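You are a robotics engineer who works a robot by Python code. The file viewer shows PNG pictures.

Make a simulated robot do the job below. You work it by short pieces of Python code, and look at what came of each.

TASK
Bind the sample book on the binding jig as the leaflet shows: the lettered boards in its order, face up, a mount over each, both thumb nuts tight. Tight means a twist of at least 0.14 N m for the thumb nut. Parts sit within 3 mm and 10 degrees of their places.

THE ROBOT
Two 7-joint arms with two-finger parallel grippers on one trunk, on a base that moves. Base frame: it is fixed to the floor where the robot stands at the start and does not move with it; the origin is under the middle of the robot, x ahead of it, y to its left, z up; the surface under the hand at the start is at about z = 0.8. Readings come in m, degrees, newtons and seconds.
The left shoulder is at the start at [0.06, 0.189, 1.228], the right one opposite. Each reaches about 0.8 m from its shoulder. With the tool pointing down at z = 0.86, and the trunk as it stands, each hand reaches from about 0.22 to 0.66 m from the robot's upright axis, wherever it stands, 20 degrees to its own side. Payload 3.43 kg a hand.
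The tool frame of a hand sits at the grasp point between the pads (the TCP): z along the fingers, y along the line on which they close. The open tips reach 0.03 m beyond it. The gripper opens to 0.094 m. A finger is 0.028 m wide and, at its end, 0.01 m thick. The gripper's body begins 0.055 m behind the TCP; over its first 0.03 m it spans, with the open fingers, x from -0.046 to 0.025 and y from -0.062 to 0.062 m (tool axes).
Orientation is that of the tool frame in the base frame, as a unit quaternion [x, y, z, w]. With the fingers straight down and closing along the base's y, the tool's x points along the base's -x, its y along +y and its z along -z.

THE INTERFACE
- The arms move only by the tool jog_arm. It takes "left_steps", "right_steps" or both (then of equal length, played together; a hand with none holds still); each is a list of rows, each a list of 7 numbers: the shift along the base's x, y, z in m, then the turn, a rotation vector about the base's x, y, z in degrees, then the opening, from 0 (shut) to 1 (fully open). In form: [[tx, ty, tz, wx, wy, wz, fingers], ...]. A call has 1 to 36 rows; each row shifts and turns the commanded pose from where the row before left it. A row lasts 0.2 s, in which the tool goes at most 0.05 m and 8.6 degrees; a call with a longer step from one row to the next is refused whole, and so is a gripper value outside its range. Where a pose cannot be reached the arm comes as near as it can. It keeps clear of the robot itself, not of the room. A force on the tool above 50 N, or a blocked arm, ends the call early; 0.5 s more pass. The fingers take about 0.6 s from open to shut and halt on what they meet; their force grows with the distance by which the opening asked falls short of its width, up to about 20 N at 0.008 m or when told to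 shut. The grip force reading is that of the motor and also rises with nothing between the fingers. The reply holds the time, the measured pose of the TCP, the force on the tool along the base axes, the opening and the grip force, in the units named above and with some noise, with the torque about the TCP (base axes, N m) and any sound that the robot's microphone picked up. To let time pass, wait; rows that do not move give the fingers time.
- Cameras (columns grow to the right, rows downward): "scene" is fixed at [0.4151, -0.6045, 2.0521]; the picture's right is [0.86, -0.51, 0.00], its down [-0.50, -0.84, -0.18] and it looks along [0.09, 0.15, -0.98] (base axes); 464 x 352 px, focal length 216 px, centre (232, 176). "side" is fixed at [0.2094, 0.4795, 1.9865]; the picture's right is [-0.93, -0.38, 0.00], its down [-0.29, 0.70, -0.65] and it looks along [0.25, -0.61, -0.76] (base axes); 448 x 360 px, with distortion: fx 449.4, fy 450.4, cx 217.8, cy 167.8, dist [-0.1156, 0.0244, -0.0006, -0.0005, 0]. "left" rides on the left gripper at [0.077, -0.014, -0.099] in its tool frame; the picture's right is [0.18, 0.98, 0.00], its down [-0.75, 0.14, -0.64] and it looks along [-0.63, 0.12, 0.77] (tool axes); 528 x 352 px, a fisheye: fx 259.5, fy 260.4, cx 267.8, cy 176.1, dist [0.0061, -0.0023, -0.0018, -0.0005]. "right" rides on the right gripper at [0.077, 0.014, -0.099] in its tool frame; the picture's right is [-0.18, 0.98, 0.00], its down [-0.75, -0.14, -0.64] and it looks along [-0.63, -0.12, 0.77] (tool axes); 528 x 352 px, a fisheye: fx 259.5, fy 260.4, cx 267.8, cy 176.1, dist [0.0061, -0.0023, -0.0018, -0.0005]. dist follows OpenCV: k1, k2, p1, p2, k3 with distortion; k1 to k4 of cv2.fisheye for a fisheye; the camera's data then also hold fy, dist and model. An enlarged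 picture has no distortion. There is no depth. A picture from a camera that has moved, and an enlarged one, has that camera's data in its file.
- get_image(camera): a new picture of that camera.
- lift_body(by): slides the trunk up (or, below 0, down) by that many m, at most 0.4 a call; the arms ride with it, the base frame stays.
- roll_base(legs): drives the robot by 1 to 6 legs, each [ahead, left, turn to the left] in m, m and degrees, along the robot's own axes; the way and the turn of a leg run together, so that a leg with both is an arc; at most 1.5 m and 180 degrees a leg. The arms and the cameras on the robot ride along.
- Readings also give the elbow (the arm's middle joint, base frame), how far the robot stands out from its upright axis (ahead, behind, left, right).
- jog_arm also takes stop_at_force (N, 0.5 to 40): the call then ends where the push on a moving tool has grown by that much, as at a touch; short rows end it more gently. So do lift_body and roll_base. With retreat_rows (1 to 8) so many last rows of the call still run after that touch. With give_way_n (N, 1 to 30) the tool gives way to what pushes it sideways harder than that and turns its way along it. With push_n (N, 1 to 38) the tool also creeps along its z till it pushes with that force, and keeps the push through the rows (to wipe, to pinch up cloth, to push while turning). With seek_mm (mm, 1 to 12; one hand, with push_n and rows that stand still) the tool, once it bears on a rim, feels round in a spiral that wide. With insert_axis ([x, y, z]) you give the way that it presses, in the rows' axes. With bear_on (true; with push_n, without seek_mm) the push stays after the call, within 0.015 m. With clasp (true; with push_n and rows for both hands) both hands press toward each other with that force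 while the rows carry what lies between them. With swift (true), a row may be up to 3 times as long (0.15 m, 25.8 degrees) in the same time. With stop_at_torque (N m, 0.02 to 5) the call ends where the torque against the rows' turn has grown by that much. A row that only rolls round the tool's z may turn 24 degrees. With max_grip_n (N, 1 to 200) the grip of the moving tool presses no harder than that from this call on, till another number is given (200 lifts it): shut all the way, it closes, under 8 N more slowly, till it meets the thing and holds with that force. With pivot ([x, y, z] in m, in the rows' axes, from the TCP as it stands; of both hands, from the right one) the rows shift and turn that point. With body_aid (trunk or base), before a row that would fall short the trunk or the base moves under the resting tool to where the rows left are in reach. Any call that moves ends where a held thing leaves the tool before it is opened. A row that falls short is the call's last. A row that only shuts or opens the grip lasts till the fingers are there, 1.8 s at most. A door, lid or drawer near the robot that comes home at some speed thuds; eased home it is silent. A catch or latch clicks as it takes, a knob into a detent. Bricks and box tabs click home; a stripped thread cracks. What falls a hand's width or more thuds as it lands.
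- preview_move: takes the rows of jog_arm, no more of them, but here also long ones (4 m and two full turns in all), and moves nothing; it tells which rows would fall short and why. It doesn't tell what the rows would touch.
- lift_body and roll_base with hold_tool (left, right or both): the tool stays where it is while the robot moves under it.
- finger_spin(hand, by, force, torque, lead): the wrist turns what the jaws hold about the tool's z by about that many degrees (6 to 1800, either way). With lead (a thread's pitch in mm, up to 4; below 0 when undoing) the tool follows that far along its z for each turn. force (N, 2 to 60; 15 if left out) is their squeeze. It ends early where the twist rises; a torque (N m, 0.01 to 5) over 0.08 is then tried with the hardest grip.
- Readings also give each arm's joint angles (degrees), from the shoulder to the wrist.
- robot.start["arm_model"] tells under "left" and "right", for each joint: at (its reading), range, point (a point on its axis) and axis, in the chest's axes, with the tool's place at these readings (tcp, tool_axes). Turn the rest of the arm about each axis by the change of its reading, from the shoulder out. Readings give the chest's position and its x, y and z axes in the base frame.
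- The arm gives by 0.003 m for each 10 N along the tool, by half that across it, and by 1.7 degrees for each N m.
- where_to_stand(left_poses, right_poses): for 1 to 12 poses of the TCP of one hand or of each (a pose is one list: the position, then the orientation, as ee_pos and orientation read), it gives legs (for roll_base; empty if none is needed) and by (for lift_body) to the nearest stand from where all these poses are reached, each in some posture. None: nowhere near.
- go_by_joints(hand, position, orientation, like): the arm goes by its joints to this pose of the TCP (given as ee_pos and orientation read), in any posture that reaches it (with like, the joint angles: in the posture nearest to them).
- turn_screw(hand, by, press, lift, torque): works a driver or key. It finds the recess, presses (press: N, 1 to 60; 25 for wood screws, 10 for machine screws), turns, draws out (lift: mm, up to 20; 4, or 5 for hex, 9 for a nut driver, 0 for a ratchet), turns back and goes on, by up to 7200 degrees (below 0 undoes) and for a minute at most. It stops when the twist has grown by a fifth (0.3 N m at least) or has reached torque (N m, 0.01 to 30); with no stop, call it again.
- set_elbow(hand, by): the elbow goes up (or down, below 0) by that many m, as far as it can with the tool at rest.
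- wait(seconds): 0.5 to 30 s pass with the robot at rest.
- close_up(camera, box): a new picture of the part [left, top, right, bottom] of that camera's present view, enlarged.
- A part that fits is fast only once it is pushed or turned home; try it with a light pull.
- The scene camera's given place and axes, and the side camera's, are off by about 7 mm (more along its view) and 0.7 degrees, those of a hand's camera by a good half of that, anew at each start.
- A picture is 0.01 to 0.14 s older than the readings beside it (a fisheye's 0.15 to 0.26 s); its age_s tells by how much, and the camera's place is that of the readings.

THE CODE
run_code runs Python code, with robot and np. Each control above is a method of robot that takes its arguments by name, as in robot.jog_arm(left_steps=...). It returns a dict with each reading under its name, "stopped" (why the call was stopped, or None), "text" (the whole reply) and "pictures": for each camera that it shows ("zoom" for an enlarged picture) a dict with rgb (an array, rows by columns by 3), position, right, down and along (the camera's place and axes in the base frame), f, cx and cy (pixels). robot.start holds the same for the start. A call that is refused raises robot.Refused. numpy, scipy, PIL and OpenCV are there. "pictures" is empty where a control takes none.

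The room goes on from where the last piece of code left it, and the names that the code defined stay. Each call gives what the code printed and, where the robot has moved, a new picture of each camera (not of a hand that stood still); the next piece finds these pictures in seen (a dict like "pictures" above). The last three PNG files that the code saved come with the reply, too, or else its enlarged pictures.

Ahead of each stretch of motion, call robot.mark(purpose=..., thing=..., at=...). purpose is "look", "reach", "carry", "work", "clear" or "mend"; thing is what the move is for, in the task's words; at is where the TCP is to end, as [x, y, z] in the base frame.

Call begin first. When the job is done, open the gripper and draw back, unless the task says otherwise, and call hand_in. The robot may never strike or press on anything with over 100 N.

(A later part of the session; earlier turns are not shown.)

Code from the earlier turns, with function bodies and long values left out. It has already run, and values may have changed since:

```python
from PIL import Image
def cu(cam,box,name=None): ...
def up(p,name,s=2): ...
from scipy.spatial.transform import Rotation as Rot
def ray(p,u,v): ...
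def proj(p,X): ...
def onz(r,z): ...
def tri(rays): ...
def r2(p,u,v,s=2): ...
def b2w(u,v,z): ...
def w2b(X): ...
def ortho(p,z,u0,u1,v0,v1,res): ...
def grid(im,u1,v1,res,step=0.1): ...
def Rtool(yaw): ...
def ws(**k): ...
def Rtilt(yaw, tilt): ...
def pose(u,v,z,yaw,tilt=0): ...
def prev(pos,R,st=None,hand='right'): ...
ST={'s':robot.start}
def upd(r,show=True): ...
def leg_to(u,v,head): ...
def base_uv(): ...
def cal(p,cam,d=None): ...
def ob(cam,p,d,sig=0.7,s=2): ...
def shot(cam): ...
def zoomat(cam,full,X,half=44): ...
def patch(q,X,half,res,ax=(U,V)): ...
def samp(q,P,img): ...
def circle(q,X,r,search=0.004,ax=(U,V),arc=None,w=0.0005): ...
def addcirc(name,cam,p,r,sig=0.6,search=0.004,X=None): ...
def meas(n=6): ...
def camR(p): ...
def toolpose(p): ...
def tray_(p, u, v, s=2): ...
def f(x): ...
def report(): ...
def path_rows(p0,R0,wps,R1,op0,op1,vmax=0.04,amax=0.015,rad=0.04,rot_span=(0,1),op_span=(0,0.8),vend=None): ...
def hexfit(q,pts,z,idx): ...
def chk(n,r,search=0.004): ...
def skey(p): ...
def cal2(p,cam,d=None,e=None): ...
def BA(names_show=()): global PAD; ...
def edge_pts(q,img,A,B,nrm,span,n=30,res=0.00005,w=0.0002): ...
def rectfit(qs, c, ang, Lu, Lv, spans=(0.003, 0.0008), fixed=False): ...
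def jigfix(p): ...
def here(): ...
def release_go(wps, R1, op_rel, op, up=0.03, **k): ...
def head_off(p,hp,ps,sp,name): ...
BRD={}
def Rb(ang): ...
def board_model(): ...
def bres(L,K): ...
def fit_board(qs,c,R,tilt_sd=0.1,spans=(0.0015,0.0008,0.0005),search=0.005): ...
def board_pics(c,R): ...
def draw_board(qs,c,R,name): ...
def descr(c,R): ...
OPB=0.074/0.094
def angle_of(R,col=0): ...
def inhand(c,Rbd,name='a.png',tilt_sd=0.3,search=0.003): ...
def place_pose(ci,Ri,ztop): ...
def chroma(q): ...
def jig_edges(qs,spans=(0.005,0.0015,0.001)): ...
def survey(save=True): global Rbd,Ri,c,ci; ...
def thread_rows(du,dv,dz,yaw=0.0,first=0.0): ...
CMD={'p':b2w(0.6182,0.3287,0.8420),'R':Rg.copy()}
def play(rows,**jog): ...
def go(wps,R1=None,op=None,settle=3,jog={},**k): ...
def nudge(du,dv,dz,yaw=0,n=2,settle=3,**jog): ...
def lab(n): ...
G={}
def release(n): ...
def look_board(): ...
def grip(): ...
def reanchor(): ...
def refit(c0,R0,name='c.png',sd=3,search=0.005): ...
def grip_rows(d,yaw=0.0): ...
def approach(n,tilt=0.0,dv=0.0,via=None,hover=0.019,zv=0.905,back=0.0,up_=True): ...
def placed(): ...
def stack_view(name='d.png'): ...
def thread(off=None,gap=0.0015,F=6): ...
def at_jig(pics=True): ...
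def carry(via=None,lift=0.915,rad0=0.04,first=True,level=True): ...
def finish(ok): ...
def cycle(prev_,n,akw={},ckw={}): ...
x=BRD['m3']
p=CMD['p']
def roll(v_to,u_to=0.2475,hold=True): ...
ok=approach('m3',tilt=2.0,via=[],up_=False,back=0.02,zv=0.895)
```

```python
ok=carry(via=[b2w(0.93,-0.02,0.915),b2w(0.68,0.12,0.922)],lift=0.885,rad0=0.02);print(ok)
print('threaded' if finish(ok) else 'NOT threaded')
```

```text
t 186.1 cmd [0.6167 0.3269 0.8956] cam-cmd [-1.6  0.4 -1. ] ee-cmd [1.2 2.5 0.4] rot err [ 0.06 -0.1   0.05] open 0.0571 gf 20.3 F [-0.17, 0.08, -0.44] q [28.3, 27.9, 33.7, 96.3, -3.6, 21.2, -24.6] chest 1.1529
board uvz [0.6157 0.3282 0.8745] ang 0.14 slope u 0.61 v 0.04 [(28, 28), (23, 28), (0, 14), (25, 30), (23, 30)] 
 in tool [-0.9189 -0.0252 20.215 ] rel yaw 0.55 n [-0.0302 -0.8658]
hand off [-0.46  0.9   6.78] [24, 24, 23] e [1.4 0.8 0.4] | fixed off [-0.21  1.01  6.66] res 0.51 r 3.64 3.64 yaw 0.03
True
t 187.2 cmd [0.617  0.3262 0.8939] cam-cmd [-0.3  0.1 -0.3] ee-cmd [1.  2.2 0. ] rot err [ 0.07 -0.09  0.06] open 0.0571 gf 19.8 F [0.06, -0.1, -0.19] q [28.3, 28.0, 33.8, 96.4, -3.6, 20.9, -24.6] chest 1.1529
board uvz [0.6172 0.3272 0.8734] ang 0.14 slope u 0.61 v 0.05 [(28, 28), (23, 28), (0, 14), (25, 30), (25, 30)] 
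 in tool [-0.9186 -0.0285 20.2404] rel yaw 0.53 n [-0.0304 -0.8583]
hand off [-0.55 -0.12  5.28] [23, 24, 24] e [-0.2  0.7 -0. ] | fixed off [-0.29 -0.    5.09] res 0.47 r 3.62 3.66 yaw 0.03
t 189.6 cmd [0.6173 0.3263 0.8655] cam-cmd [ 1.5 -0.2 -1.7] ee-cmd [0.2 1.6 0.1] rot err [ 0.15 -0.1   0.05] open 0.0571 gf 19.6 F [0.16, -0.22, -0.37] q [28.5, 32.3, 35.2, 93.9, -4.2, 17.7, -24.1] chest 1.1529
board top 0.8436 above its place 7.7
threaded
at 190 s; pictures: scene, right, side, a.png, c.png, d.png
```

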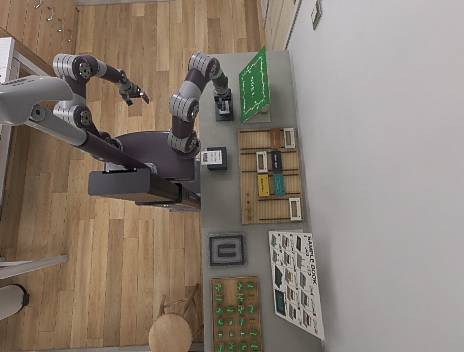

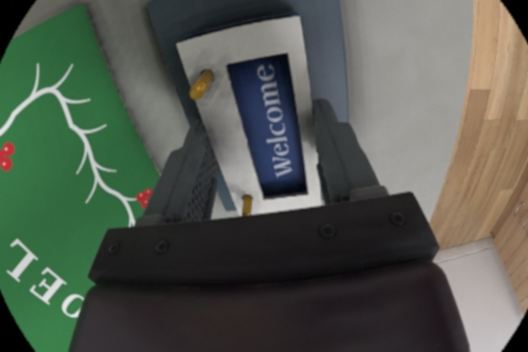

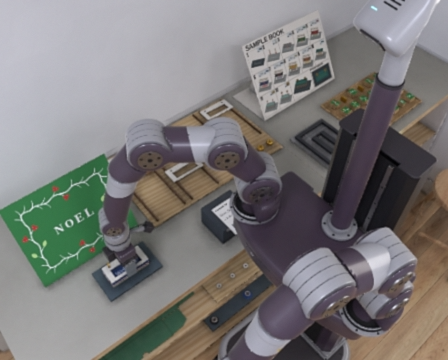

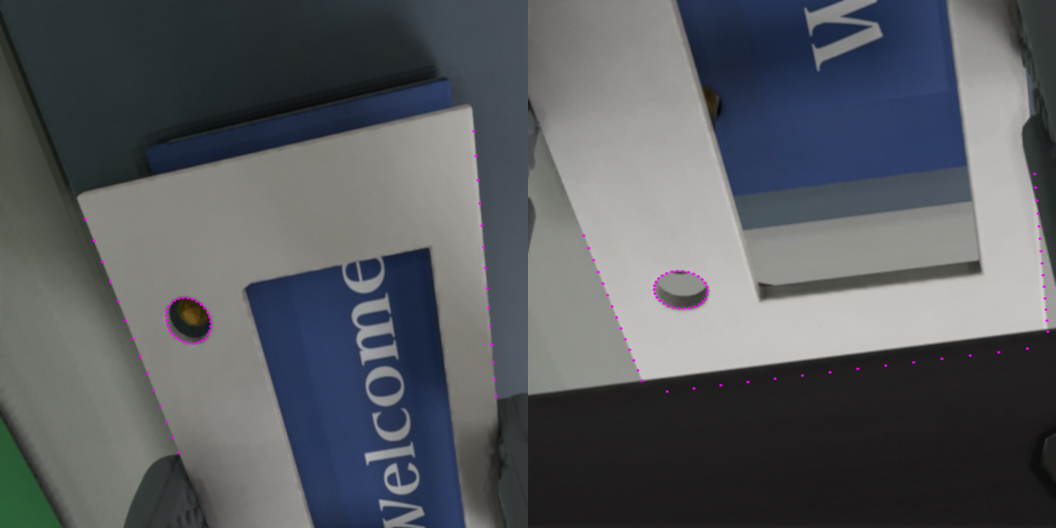

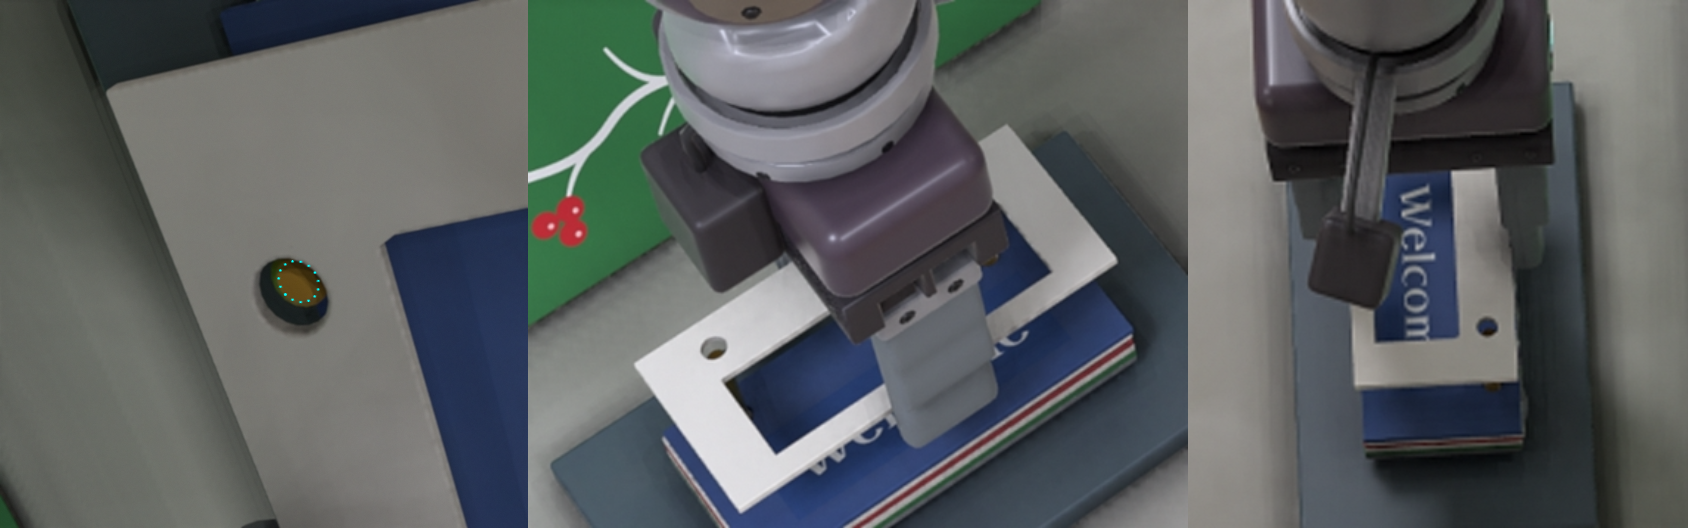

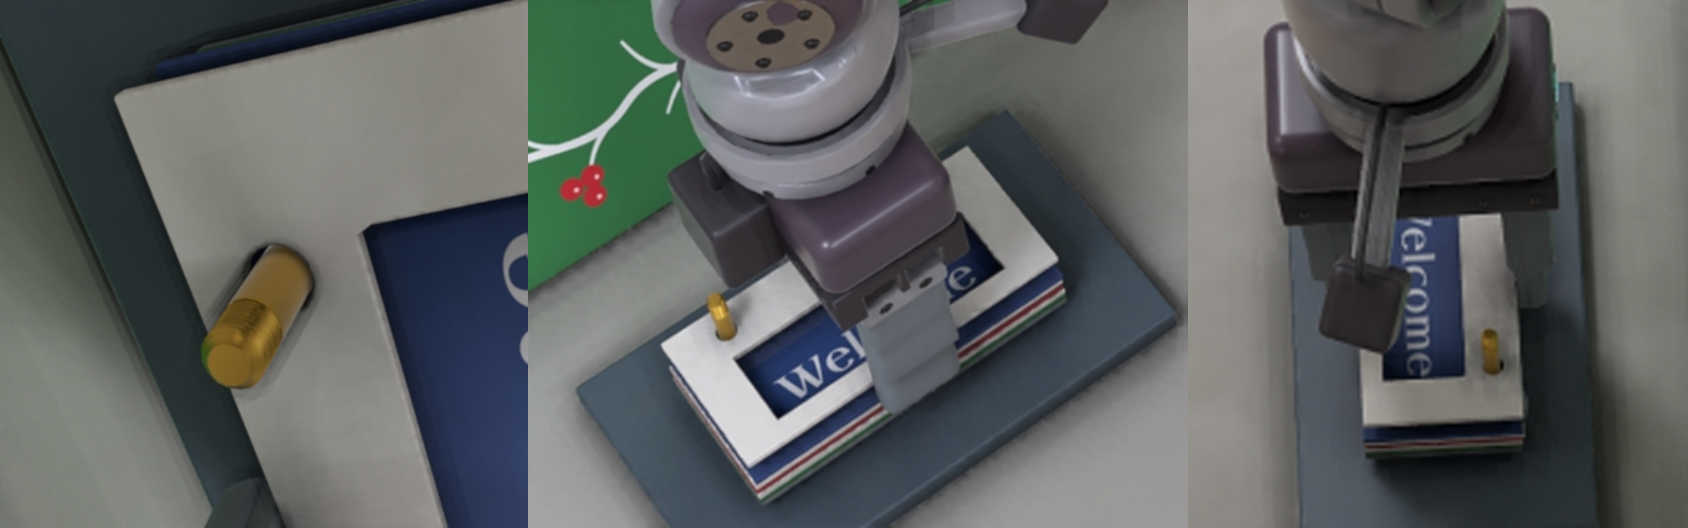

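```python
p=cu('side',[245,28,335,118],'a.png');p=cu('scene',[264,228,330,345],'b.png')
im=Image.open('b.png').rotate(90,expand=True);im.save('b.png')
```

```text
at 190 s; pictures: a.png, b.png
```

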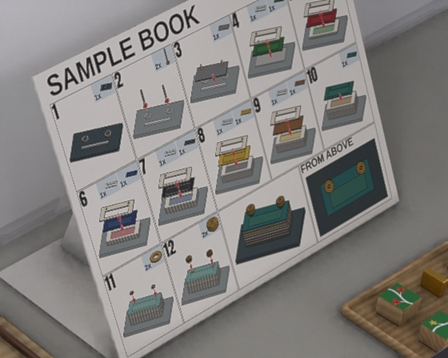

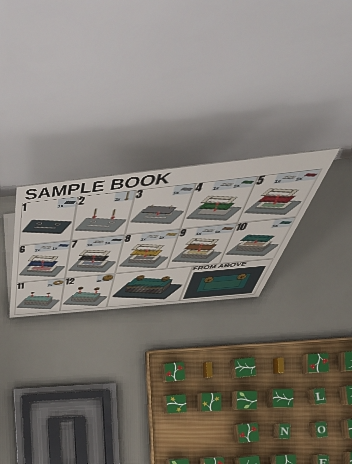

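```python
cycle('m3','black')
```

```text
t 190.2 cmd [0.6173 0.3263 0.8655] cam-cmd [ 2.4 -1.  -0.4] ee-cmd [ 2.3  0.6 -0.4] rot err [ 0.07 -0.12  0.1 ] open 0.0742 gf 0.0 F [-0.41, 0.01, 0.05] q [28.6, 32.4, 35.2, 93.8, -4.1, 17.8, -24.3] chest 1.1529
t 194.3 cmd [ 0.9085 -0.0362  0.8585] cam-cmd [ 0.4  0.4 -0.4] ee-cmd [2.8 1.9 0.2] rot err [-0.25 -0.03 -0.14] open 0.0742 gf 0.2 F [0.02, -0.07, -0.24] q [94.8, 51.4, 22.1, 70.9, -0.3, 35.5, -93.4] chest 1.154
on tray uvz [ 0.9081 -0.0368  0.8172] ang -0.42 slope u 0.06 v 0.08 [(28, 28), (28, 28), (14, 14), (24, 30), (23, 30)] d [ -0.8  -1.  -19.4] dyaw 0.39
t 196.6 cmd [ 0.9077 -0.0371  0.839 ] cam-cmd [ 1.2  1.6 -0.1] ee-cmd [1.7 1.5 0.1] rot err [-0.17  0.08 -0.17] open 0.0571 gf 19.7 F [-0.18, -0.04, -0.14] q [94.9, 54.2, 22.4, 69.2, -0.4, 34.1, -93.4] chest 1.154
board uvz [ 0.9089 -0.0354  0.8182] ang -0.45 slope u 0.56 v 0.14 [(25, 28), (23, 28), (0, 14), (24, 30), (25, 30)] 
 in tool [-0.2219 -0.0175 20.7213] rel yaw 0.75 n [0.3164 0.6282]
t 201.3 cmd [0.6172 0.3275 0.8963] cam-cmd [1.6 1.1 0.7] ee-cmd [0.2 1.4 0.4] rot err [-0.13 -0.26 -0.19] open 0.0571 gf 20.1 F [-0.14, 0.2, -0.16] q [28.9, 28.4, 33.1, 95.7, -0.6, 22.7, -27.7] chest 1.153
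board uvz [0.6189 0.3287 0.8764] ang -0.07 slope u 1.27 v 0.04 [(28, 28), (23, 28), (0, 14), (21, 30), (23, 30)] 
 in tool [-0.0934  0.0022 20.6273] rel yaw 0.76 n [0.1812 1.0117]
hand off [-0.24  0.84  7.8 ] [24, 24, 24] e [-1.6  0.2 -0.7] | fixed off [-0.07  1.45  7.05] res 0.10 r 3.64 3.08 yaw -0.11
t 202.6 cmd [0.6173 0.3268 0.8937] cam-cmd [ 1.1 -1.4 -1. ] ee-cmd [ 0.7  0.7 -0.5] rot err [-0.2  -0.15 -0.15] open 0.0571 gf 20.2 F [0.31, 0.0, -0.2] q [29.0, 28.8, 33.4, 95.7, -0.6, 22.0, -27.7] chest 1.153
board uvz [0.6185 0.3256 0.8718] ang -0.07 slope u 0.98 v 0.20 [(23, 28), (24, 28), (0, 14), (21, 30), (24, 30)] 
 in tool [-0.2573 -0.0004 20.8364] rel yaw 0.73 n [0.408  0.8309]
hand off [-0.95 -0.22  3.62] [22, 24, 24] e [-1.9  2.3 -0.3] | fixed off [-0.1   0.09  2.23] res 0.59 r 3.42 3.17 yaw -0.17
t 205.0 cmd [0.6178 0.3269 0.8691] cam-cmd [-1.9  0.3 -1.1] ee-cmd [-0.3  1.6 -1.6] rot err [-0.06 -0.15 -0.12] open 0.0571 gf 19.4 F [0.34, -0.41, 0.02] q [28.9, 32.3, 34.6, 93.8, -0.7, 19.2, -27.5] chest 1.153
board top 0.8472 above its place 8.3
threaded
at 205 s; pictures: scene, right, side, a.png, c.png, d.png
```

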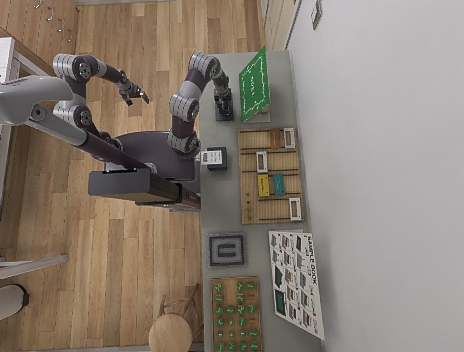

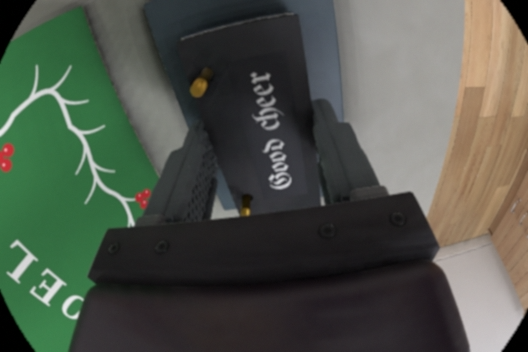

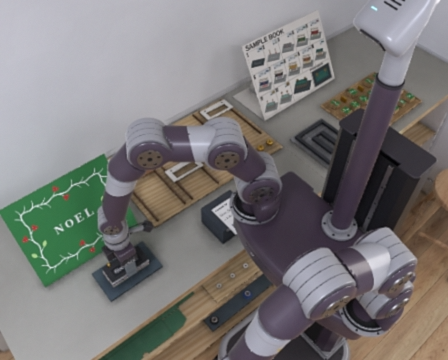

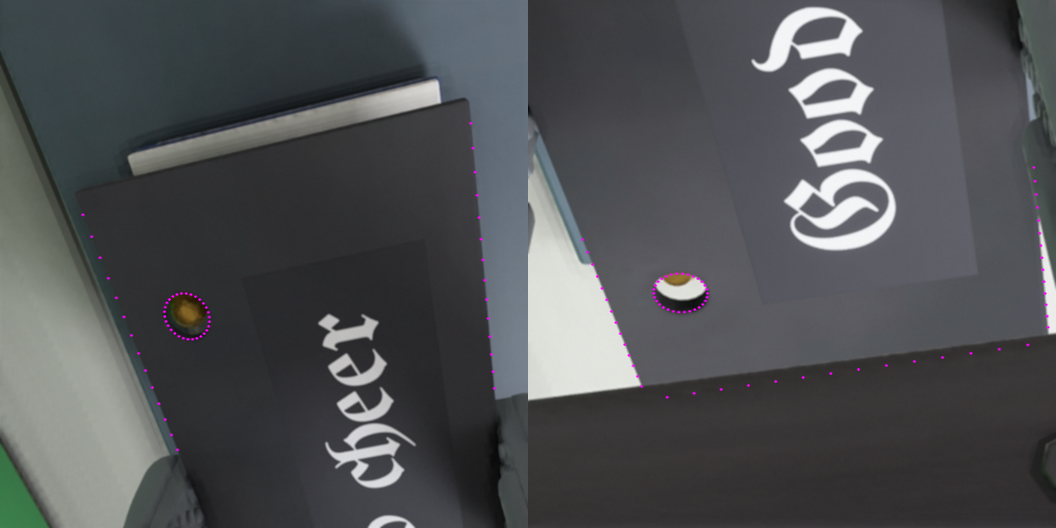

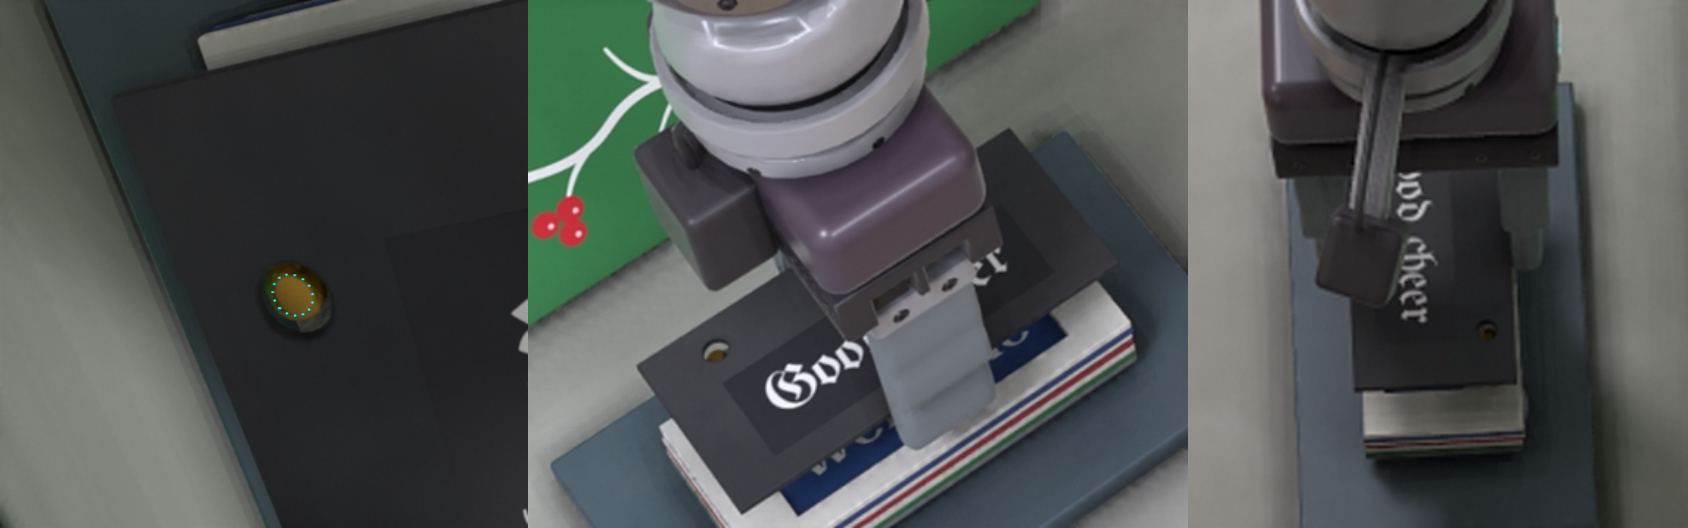

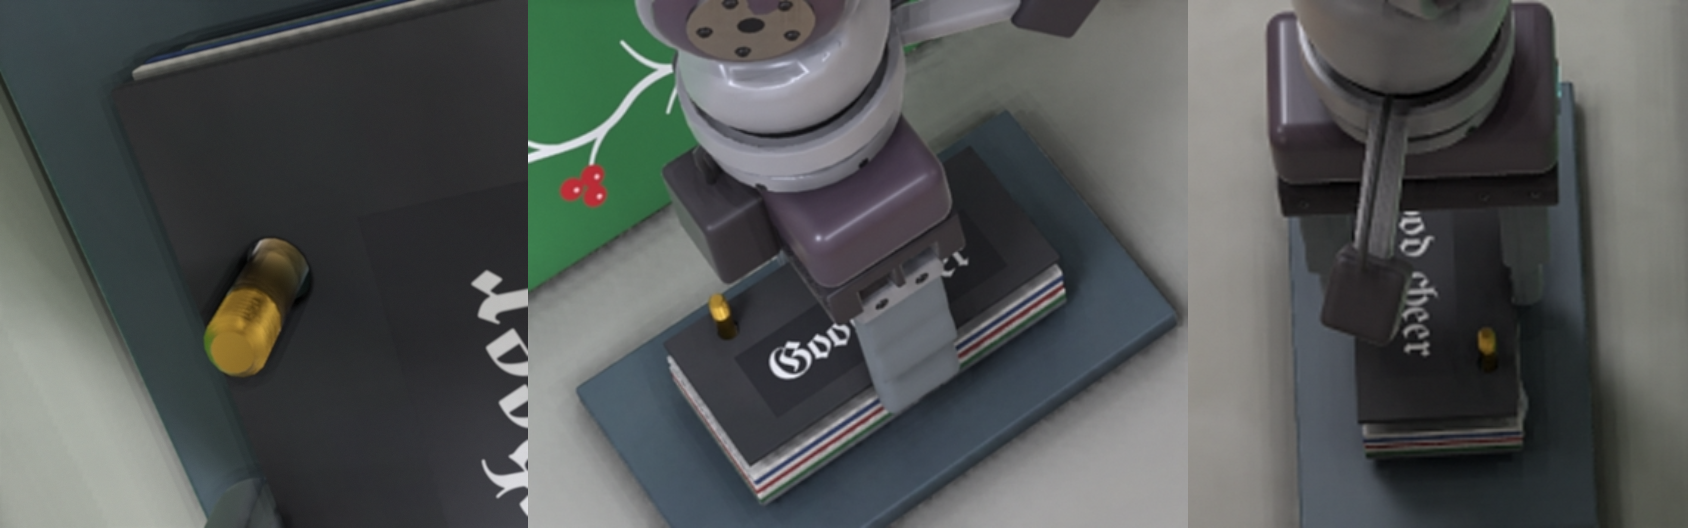

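```python
cycle('black','m4',akw=dict(tilt=2.5,via=[b2w(0.67,0.11,0.922)],back=0.02,zv=0.895),ckw=dict(via=[b2w(0.93,0.097,0.915),b2w(0.67,0.11,0.922)],lift=0.885,rad0=0.02))
```

```text
t 205.6 cmd [0.6178 0.3269 0.8691] cam-cmd [-0.7 -0.5 -1.7] ee-cmd [ 0.8  0.4 -1.9] rot err [-0.14 -0.11 -0.13] open 0.0742 gf 0.0 F [0.08, 0.11, -0.59] q [29.0, 32.4, 34.6, 93.7, -0.6, 19.3, -27.7] chest 1.153
t 209.7 cmd [0.9954 0.1011 0.8585] cam-cmd [ 1.4 -0.2 -2.4] ee-cmd [ 3.5  1.3 -2.7] rot err [-0.21  0.12 -0.17] open 0.0742 gf 0.0 F [0.34, 0.35, 0.0] q [80.0, 74.1, 7.6, 42.6, -0.6, 53.3, -78.4] chest 1.1536
on tray uvz [0.9956 0.0999 0.818 ] ang -0.58 slope u 0.04 v -0.09 [(28, 28), (28, 28), (14, 14), (26, 30), (24, 30)] d [ -2.   -1.  -16.6] dyaw 0.35
t 211.9 cmd [0.9934 0.1002 0.8418] cam-cmd [ 0.4  1.6 -2.3] ee-cmd [ 2.7  1.7 -1. ] rot err [-0.16  0.22 -0.18] open 0.0569 gf 20.0 F [-0.06, -0.07, 0.2] q [80.0, 75.5, 8.1, 42.1, -0.7, 52.0, -78.3] chest 1.1536
board uvz [0.9947 0.1021 0.8183] ang -1.32 slope u 0.55 v -0.15 [(28, 28), (27, 28), (0, 14), (26, 30), (26, 30)] 
 in tool [-0.3983 -0.071  21.3329] rel yaw -0.02 n [-0.0355 -1.7391]
t 216.6 cmd [0.6163 0.3273 0.8969] cam-cmd [-1.7  1.1 -2.9] ee-cmd [-0.8  3.9 -3.1] rot err [-0.05 -0.05 -0.13] open 0.0569 gf 20.2 F [-0.08, 0.16, -0.49] q [27.5, 27.0, 36.6, 94.2, -5.5, 21.2, -22.5] chest 1.1555
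board uvz [0.6155 0.3289 0.8725] ang -0.01 slope u 0.81 v -0.05 [(28, 28), (26, 28), (0, 14), (25, 30), (24, 30)] 
 in tool [-0.4156 -0.0462 21.5077] rel yaw 0.00 n [-0.0461 -1.4782]
hand off [-1.76  1.85  4.4 ] [24, 24, 24] e [ 0.2  1.1 -0.1] | fixed off [-1.55  2.1   3.99] res 0.51 r 3.61 3.58 yaw -0.02
t 217.7 cmd [0.6176 0.3259 0.8969] cam-cmd [-0.3  1.9 -1.9] ee-cmd [ 0.   2.7 -1.3] rot err [ 0.01  0.02 -0.02] open 0.0569 gf 20.6 F [0.21, 0.39, -0.25] q [27.9, 26.7, 36.6, 94.5, -5.5, 21.2, -22.9] chest 1.1555
board uvz [0.6182 0.3283 0.8734] ang 0.06 slope u 0.62 v -0.05 [(28, 28), (25, 28), (0, 14), (24, 30), (25, 30)] 
 in tool [-0.474  -0.0725 21.5915] rel yaw -0.04 n [-0.1045 -1.5944]
hand off [-0.18 -0.04  5.55] [24, 24, 24] e [-0.8 -0.3  0.2] | fixed off [-0.02  0.09  5.25] res 0.52 r 3.56 3.61 yaw -0.06
t 219.9 cmd [0.6177 0.3259 0.8733] cam-cmd [ 0.3  1.5 -1.4] ee-cmd [ 0.3  1.3 -2. ] rot err [-0.14 -0.03 -0.11] open 0.0569 gf 20.1 F [-0.04, -0.08, -0.48] q [28.0, 30.0, 37.9, 92.6, -6.3, 18.5, -22.3] chest 1.1555
board top 0.8503 above its place 8.4
threaded
at 220 s; pictures: scene, right, side, a.png, c.png, d.png
```

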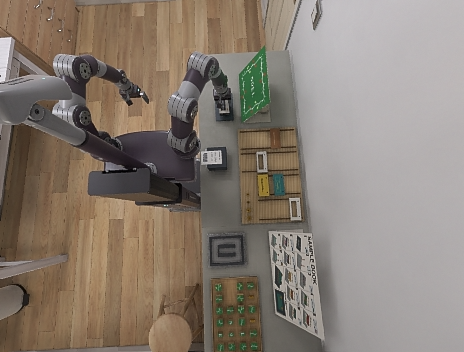

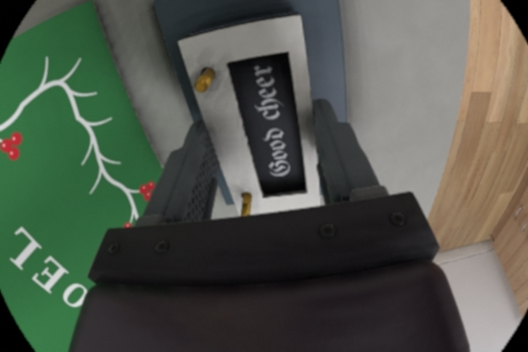

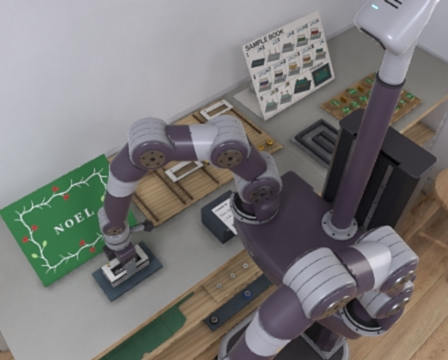

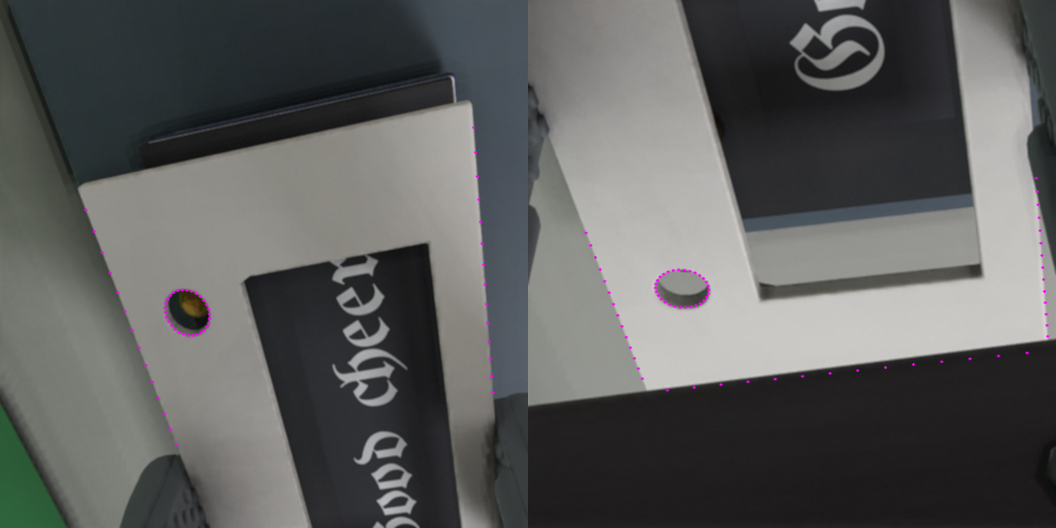

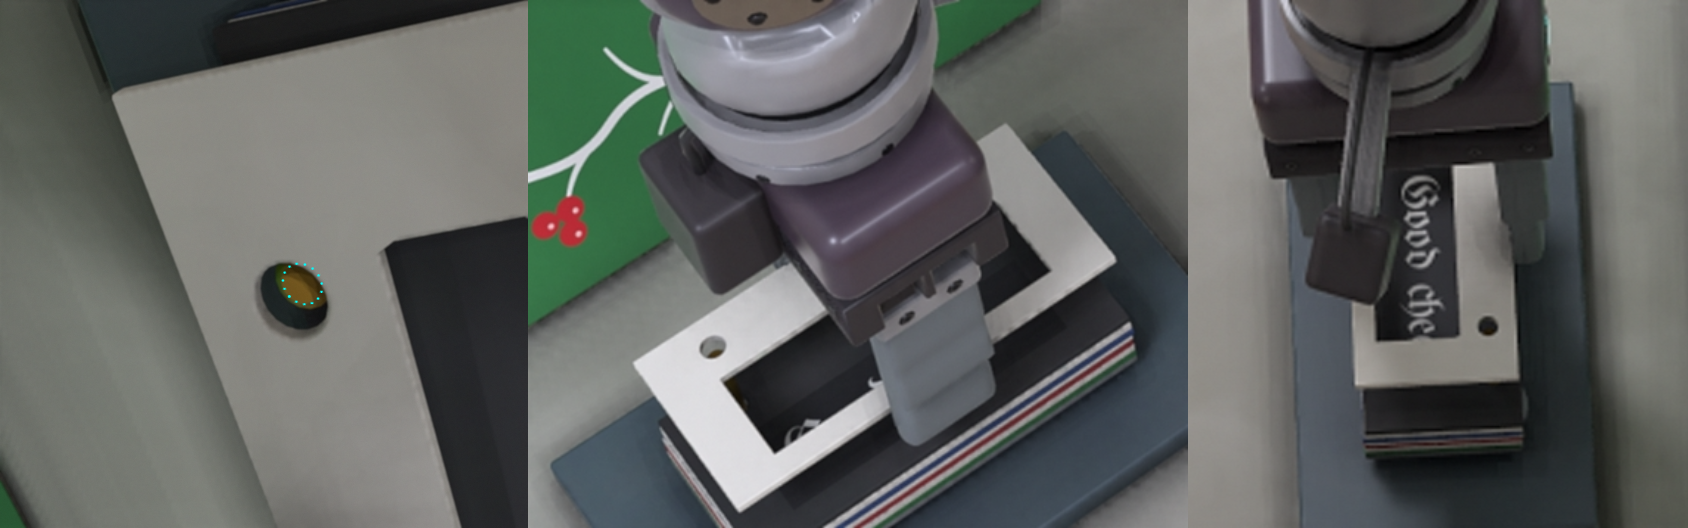

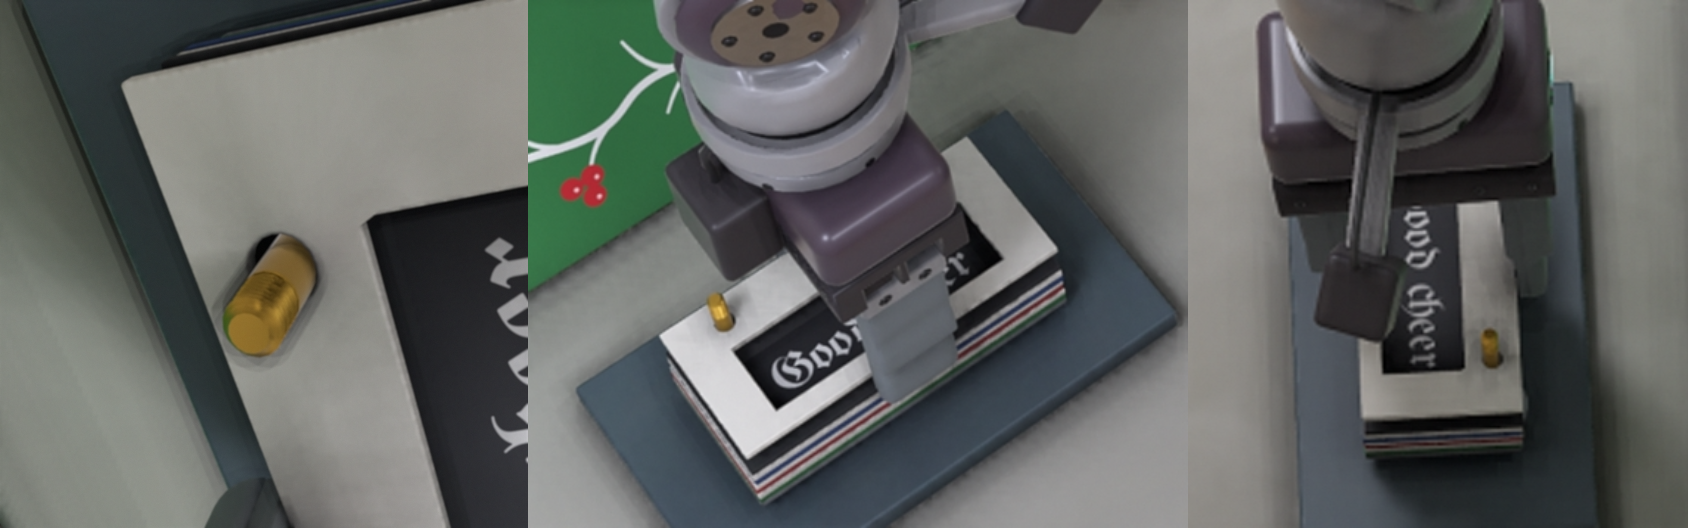

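```python
cycle('m4','yellow')
```

```text
t 220.5 cmd [0.6177 0.3259 0.8733] cam-cmd [-0.1  1.4 -1.4] ee-cmd [-0.2  1.1 -2. ] rot err [-0.2   0.01 -0.1 ] open 0.074 gf 0.1 F [0.15, -0.28, 0.08] q [28.0, 30.0, 37.8, 92.6, -6.2, 18.6, -22.3] chest 1.1555
t 225.4 cmd [ 0.8212 -0.1736  0.8585] cam-cmd [-0.7  1.4 -0.6] ee-cmd [ 1.7  2.6 -1.5] rot err [ 0.05 -0.06  0.  ] open 0.074 gf 0.2 F [0.25, -0.13, -0.12] q [114.7, 41.5, 29.1, 82.1, 0.0, 27.1, -114.7] chest 1.1488
on tray uvz [ 0.8212 -0.1728  0.8184] ang 0.44 slope u 0.01 v 0.18 [(28, 28), (28, 28), (14, 14), (25, 30), (24, 30)] d [  0.8  -0.6 -18.1] dyaw 0.17
t 227.5 cmd [ 0.8219 -0.1742  0.8404] cam-cmd [-0.1  0.9 -0.4] ee-cmd [0.7 2.1 0. ] rot err [ 0.11  0.08 -0.13] open 0.057 gf 19.7 F [-0.04, -0.12, 0.09] q [114.9, 44.2, 29.5, 80.4, 0.0, 25.8, -114.9] chest 1.1488
board uvz [ 0.8218 -0.1735  0.818 ] ang 0.26 slope u 0.46 v 0.12 [(28, 28), (25, 28), (4, 14), (22, 30), (24, 30)] 
 in tool [ 0.238  -0.0267 21.9196] rel yaw 0.50 n [0.0142 0.5376]
t 233.0 cmd [0.6172 0.328  0.8975] cam-cmd [-1.5 -0.3 -1.6] ee-cmd [-1.3 -0.6 -1. ] rot err [-0.24 -0.14 -0.25] open 0.057 gf 19.8 F [-0.02, -0.21, -0.07] q [28.7, 27.2, 33.5, 96.1, -0.6, 23.2, -27.5] chest 1.1497
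board uvz [0.6157 0.3274 0.874 ] ang -0.19 slope u 0.48 v -0.35 [(28, 28), (23, 28), (6, 14), (19, 30), (25, 30)] 
 in tool [ 0.1677 -0.0498 21.9368] rel yaw 0.45 n [-0.1117  0.3451]
hand off [-2.94  0.23  6.84] [24, 24, 24] e [-1.2  1.   1. ] | fixed off [-2.19 -0.27  5.97] res 0.69 r 3.70 3.67 yaw -0.28
t 234.1 cmd [0.6192 0.3279 0.8959] cam-cmd [-0.4  1.5  0.2] ee-cmd [-0.9  1.4  0.4] rot err [-0.27 -0.11 -0.06] open 0.057 gf 19.1 F [0.08, 0.17, 0.11] q [28.8, 27.7, 33.3, 95.5, -0.7, 23.5, -28.2] chest 1.1497
board uvz [0.6189 0.3292 0.8741] ang 0.27 slope u 0.46 v -0.38 [(28, 28), (23, 28), (6, 14), (20, 30), (25, 30)] 
 in tool [ 0.1876 -0.0512 21.9318] rel yaw 0.44 n [-0.1048  0.3541]
hand off [-0.28  0.5   5.69] [24, 24, 24] e [-1.7 -0.6 -0.3] | fixed off [-0.17  0.63  5.39] res 0.38 r 3.59 3.71 yaw 0.17
t 236.3 cmd [0.6194 0.3276 0.8737] cam-cmd [ 0.2  0.7 -1. ] ee-cmd [ 0.9  2.1 -0.8] rot err [-0.31 -0.06  0.01] open 0.057 gf 20.2 F [-0.73, 0.25, 1.33] q [29.1, 31.3, 34.4, 93.4, -0.4, 21.0, -28.7] chest 1.1498
board top 0.8508 above its place 5.9
threaded
at 236 s; pictures: scene, side, a.png, c.png, d.png
```

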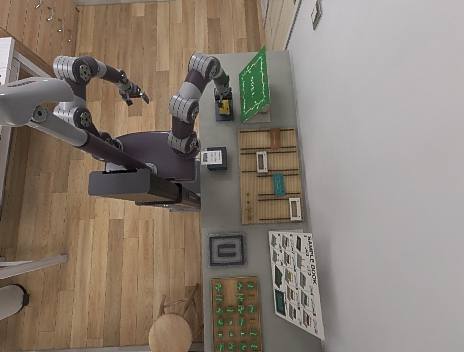

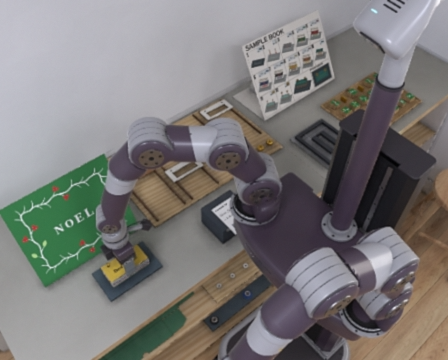

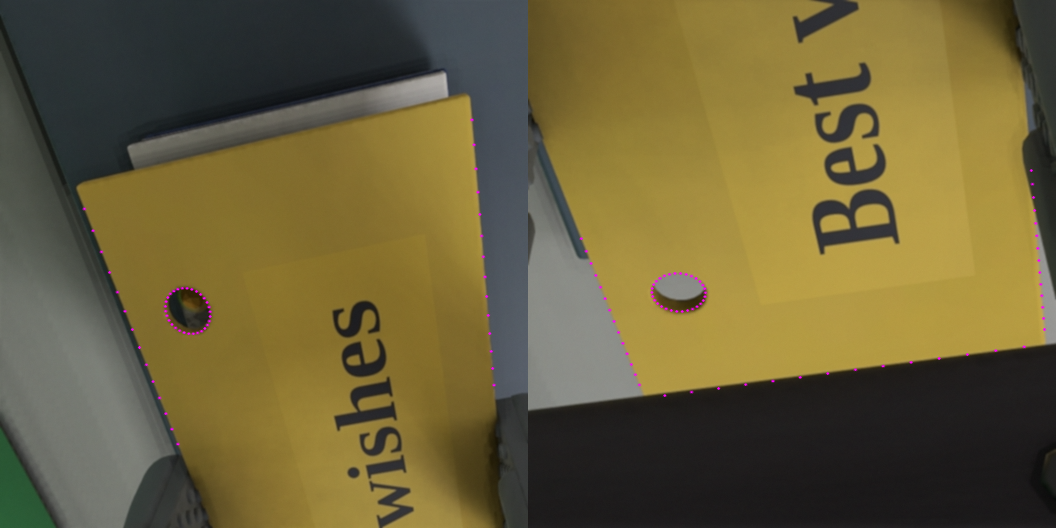

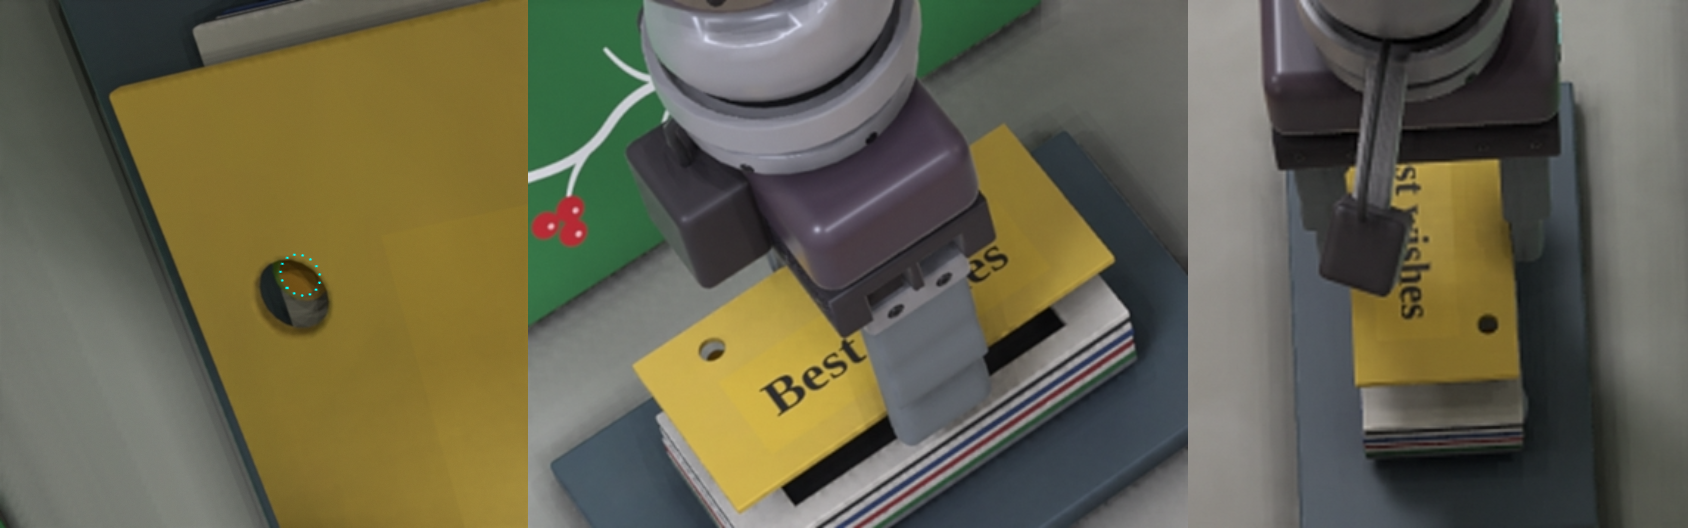

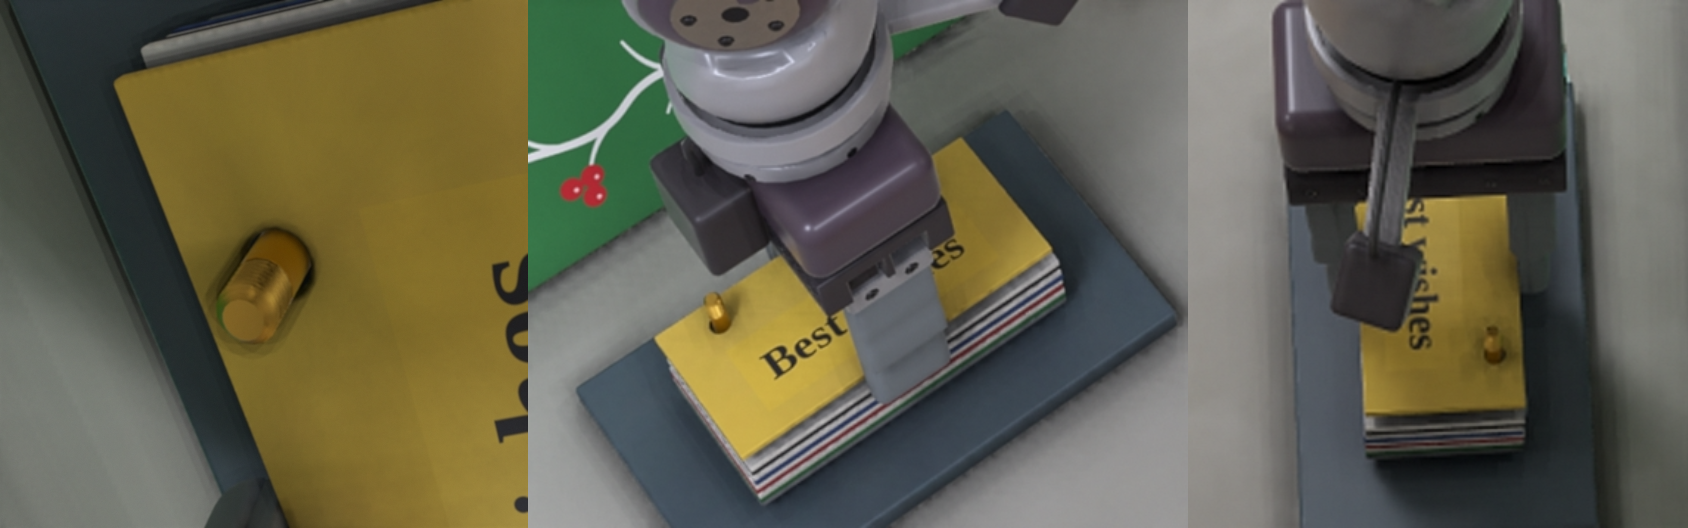

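```python
cycle('yellow','m2')
```

```text
t 237.2 cmd [0.6194 0.3276 0.8737] cam-cmd [ 0.5  0.5 -1.2] ee-cmd [ 1.2  1.9 -1.1] rot err [-0.38 -0.    0.01] open 0.0743 gf 0.1 F [-0.31, -0.03, 0.37] q [29.2, 31.4, 34.4, 93.4, -0.4, 21.0, -28.7] chest 1.1497
t 240.9 cmd [ 0.8226 -0.0354  0.8585] cam-cmd [-1.1 -0.5 -0.2] ee-cmd [-0.5  1.9  0.7] rot err [-0.1  -0.16 -0.05] open 0.0743 gf 0.1 F [0.48, 0.27, -0.23] q [96.0, 35.3, 33.6, 89.4, 0.0, 21.4, -94.6] chest 1.1475
on tray uvz [ 0.8229 -0.0363  0.8172] ang -0.93 slope u 0.07 v -0.08 [(28, 28), (28, 28), (14, 14), (28, 30), (25, 30)] d [  1.4  -0.4 -19.7] dyaw 0.16
t 243.1 cmd [ 0.824  -0.0358  0.8388] cam-cmd [ 0.4  0.7 -1. ] ee-cmd [-0.7  0.3 -1.1] rot err [-0.07  0.09 -0.18] open 0.0572 gf 20.2 F [-0.06, -0.07, 0.32] q [96.0, 38.8, 34.1, 87.0, -0.2, 20.0, -94.5] chest 1.1475
board uvz [ 0.8243 -0.0356  0.818 ] ang -1.09 slope u 0.22 v -0.00 [(28, 28), (25, 28), (0, 14), (25, 30), (24, 30)] 
 in tool [ 0.5114 -0.0266 19.8006] rel yaw 0.49 n [0.0765 0.3069]
t 247.4 cmd [0.6172 0.3283 0.8955] cam-cmd [ 0.7  1.9 -2.6] ee-cmd [ 0.4  0.9 -2.6] rot err [-0.12 -0.1  -0.14] open 0.0572 gf 19.9 F [-0.16, 0.29, -0.7] q [28.8, 27.8, 33.9, 95.2, -0.4, 23.2, -27.9] chest 1.1494
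board uvz [0.6179 0.3297 0.873 ] ang -0.05 slope u 0.71 v -0.07 [(28, 28), (24, 28), (0, 14), (25, 30), (27, 30)] 
 in tool [ 0.4368  0.0132 19.9058] rel yaw 0.49 n [0.0478 0.6001]
hand off [-0.96  0.55  5.67] [24, 24, 24] e [-1.3 -1.1  0.7] | fixed off [-0.73  0.64  5.48] res 0.55 r 3.70 3.65 yaw -0.18
t 248.5 cmd [0.6179 0.3278 0.8948] cam-cmd [-0.4  1.  -1.2] ee-cmd [-0.   2.3 -2.2] rot err [-0.19 -0.13 -0.1 ] open 0.0572 gf 20.2 F [0.08, -0.02, -0.21] q [28.9, 27.9, 33.9, 95.1, -0.4, 23.0, -28.0] chest 1.1494
board uvz [0.6175 0.3284 0.8737] ang -0.01 slope u 0.86 v -0.12 [(28, 28), (24, 28), (0, 14), (25, 30), (28, 30)] 
 in tool [ 0.4416  0.024  19.9437] rel yaw 0.48 n [0.0684 0.7292]
hand off [-0.73  0.46  4.3 ] [23, 24, 24] e [-0.7  0.2 -1.5] | fixed off [-0.36  0.42  4.29] res 0.52 r 3.69 3.61 yaw -0.19
t 250.5 cmd [0.6182 0.3276 0.8791] cam-cmd [ 0.1  2.4 -0.6] ee-cmd [0.9 2.3 0.9] rot err [-0.06  0.01 -0.22] open 0.0572 gf 20.3 F [-0.31, 0.25, -0.17] q [29.1, 30.0, 34.6, 93.9, -0.5, 21.5, -28.1] chest 1.1494
board top 0.8586 above its place 10.7
threaded
at 251 s; pictures: scene, right, side, a.png, c.png, d.png
```

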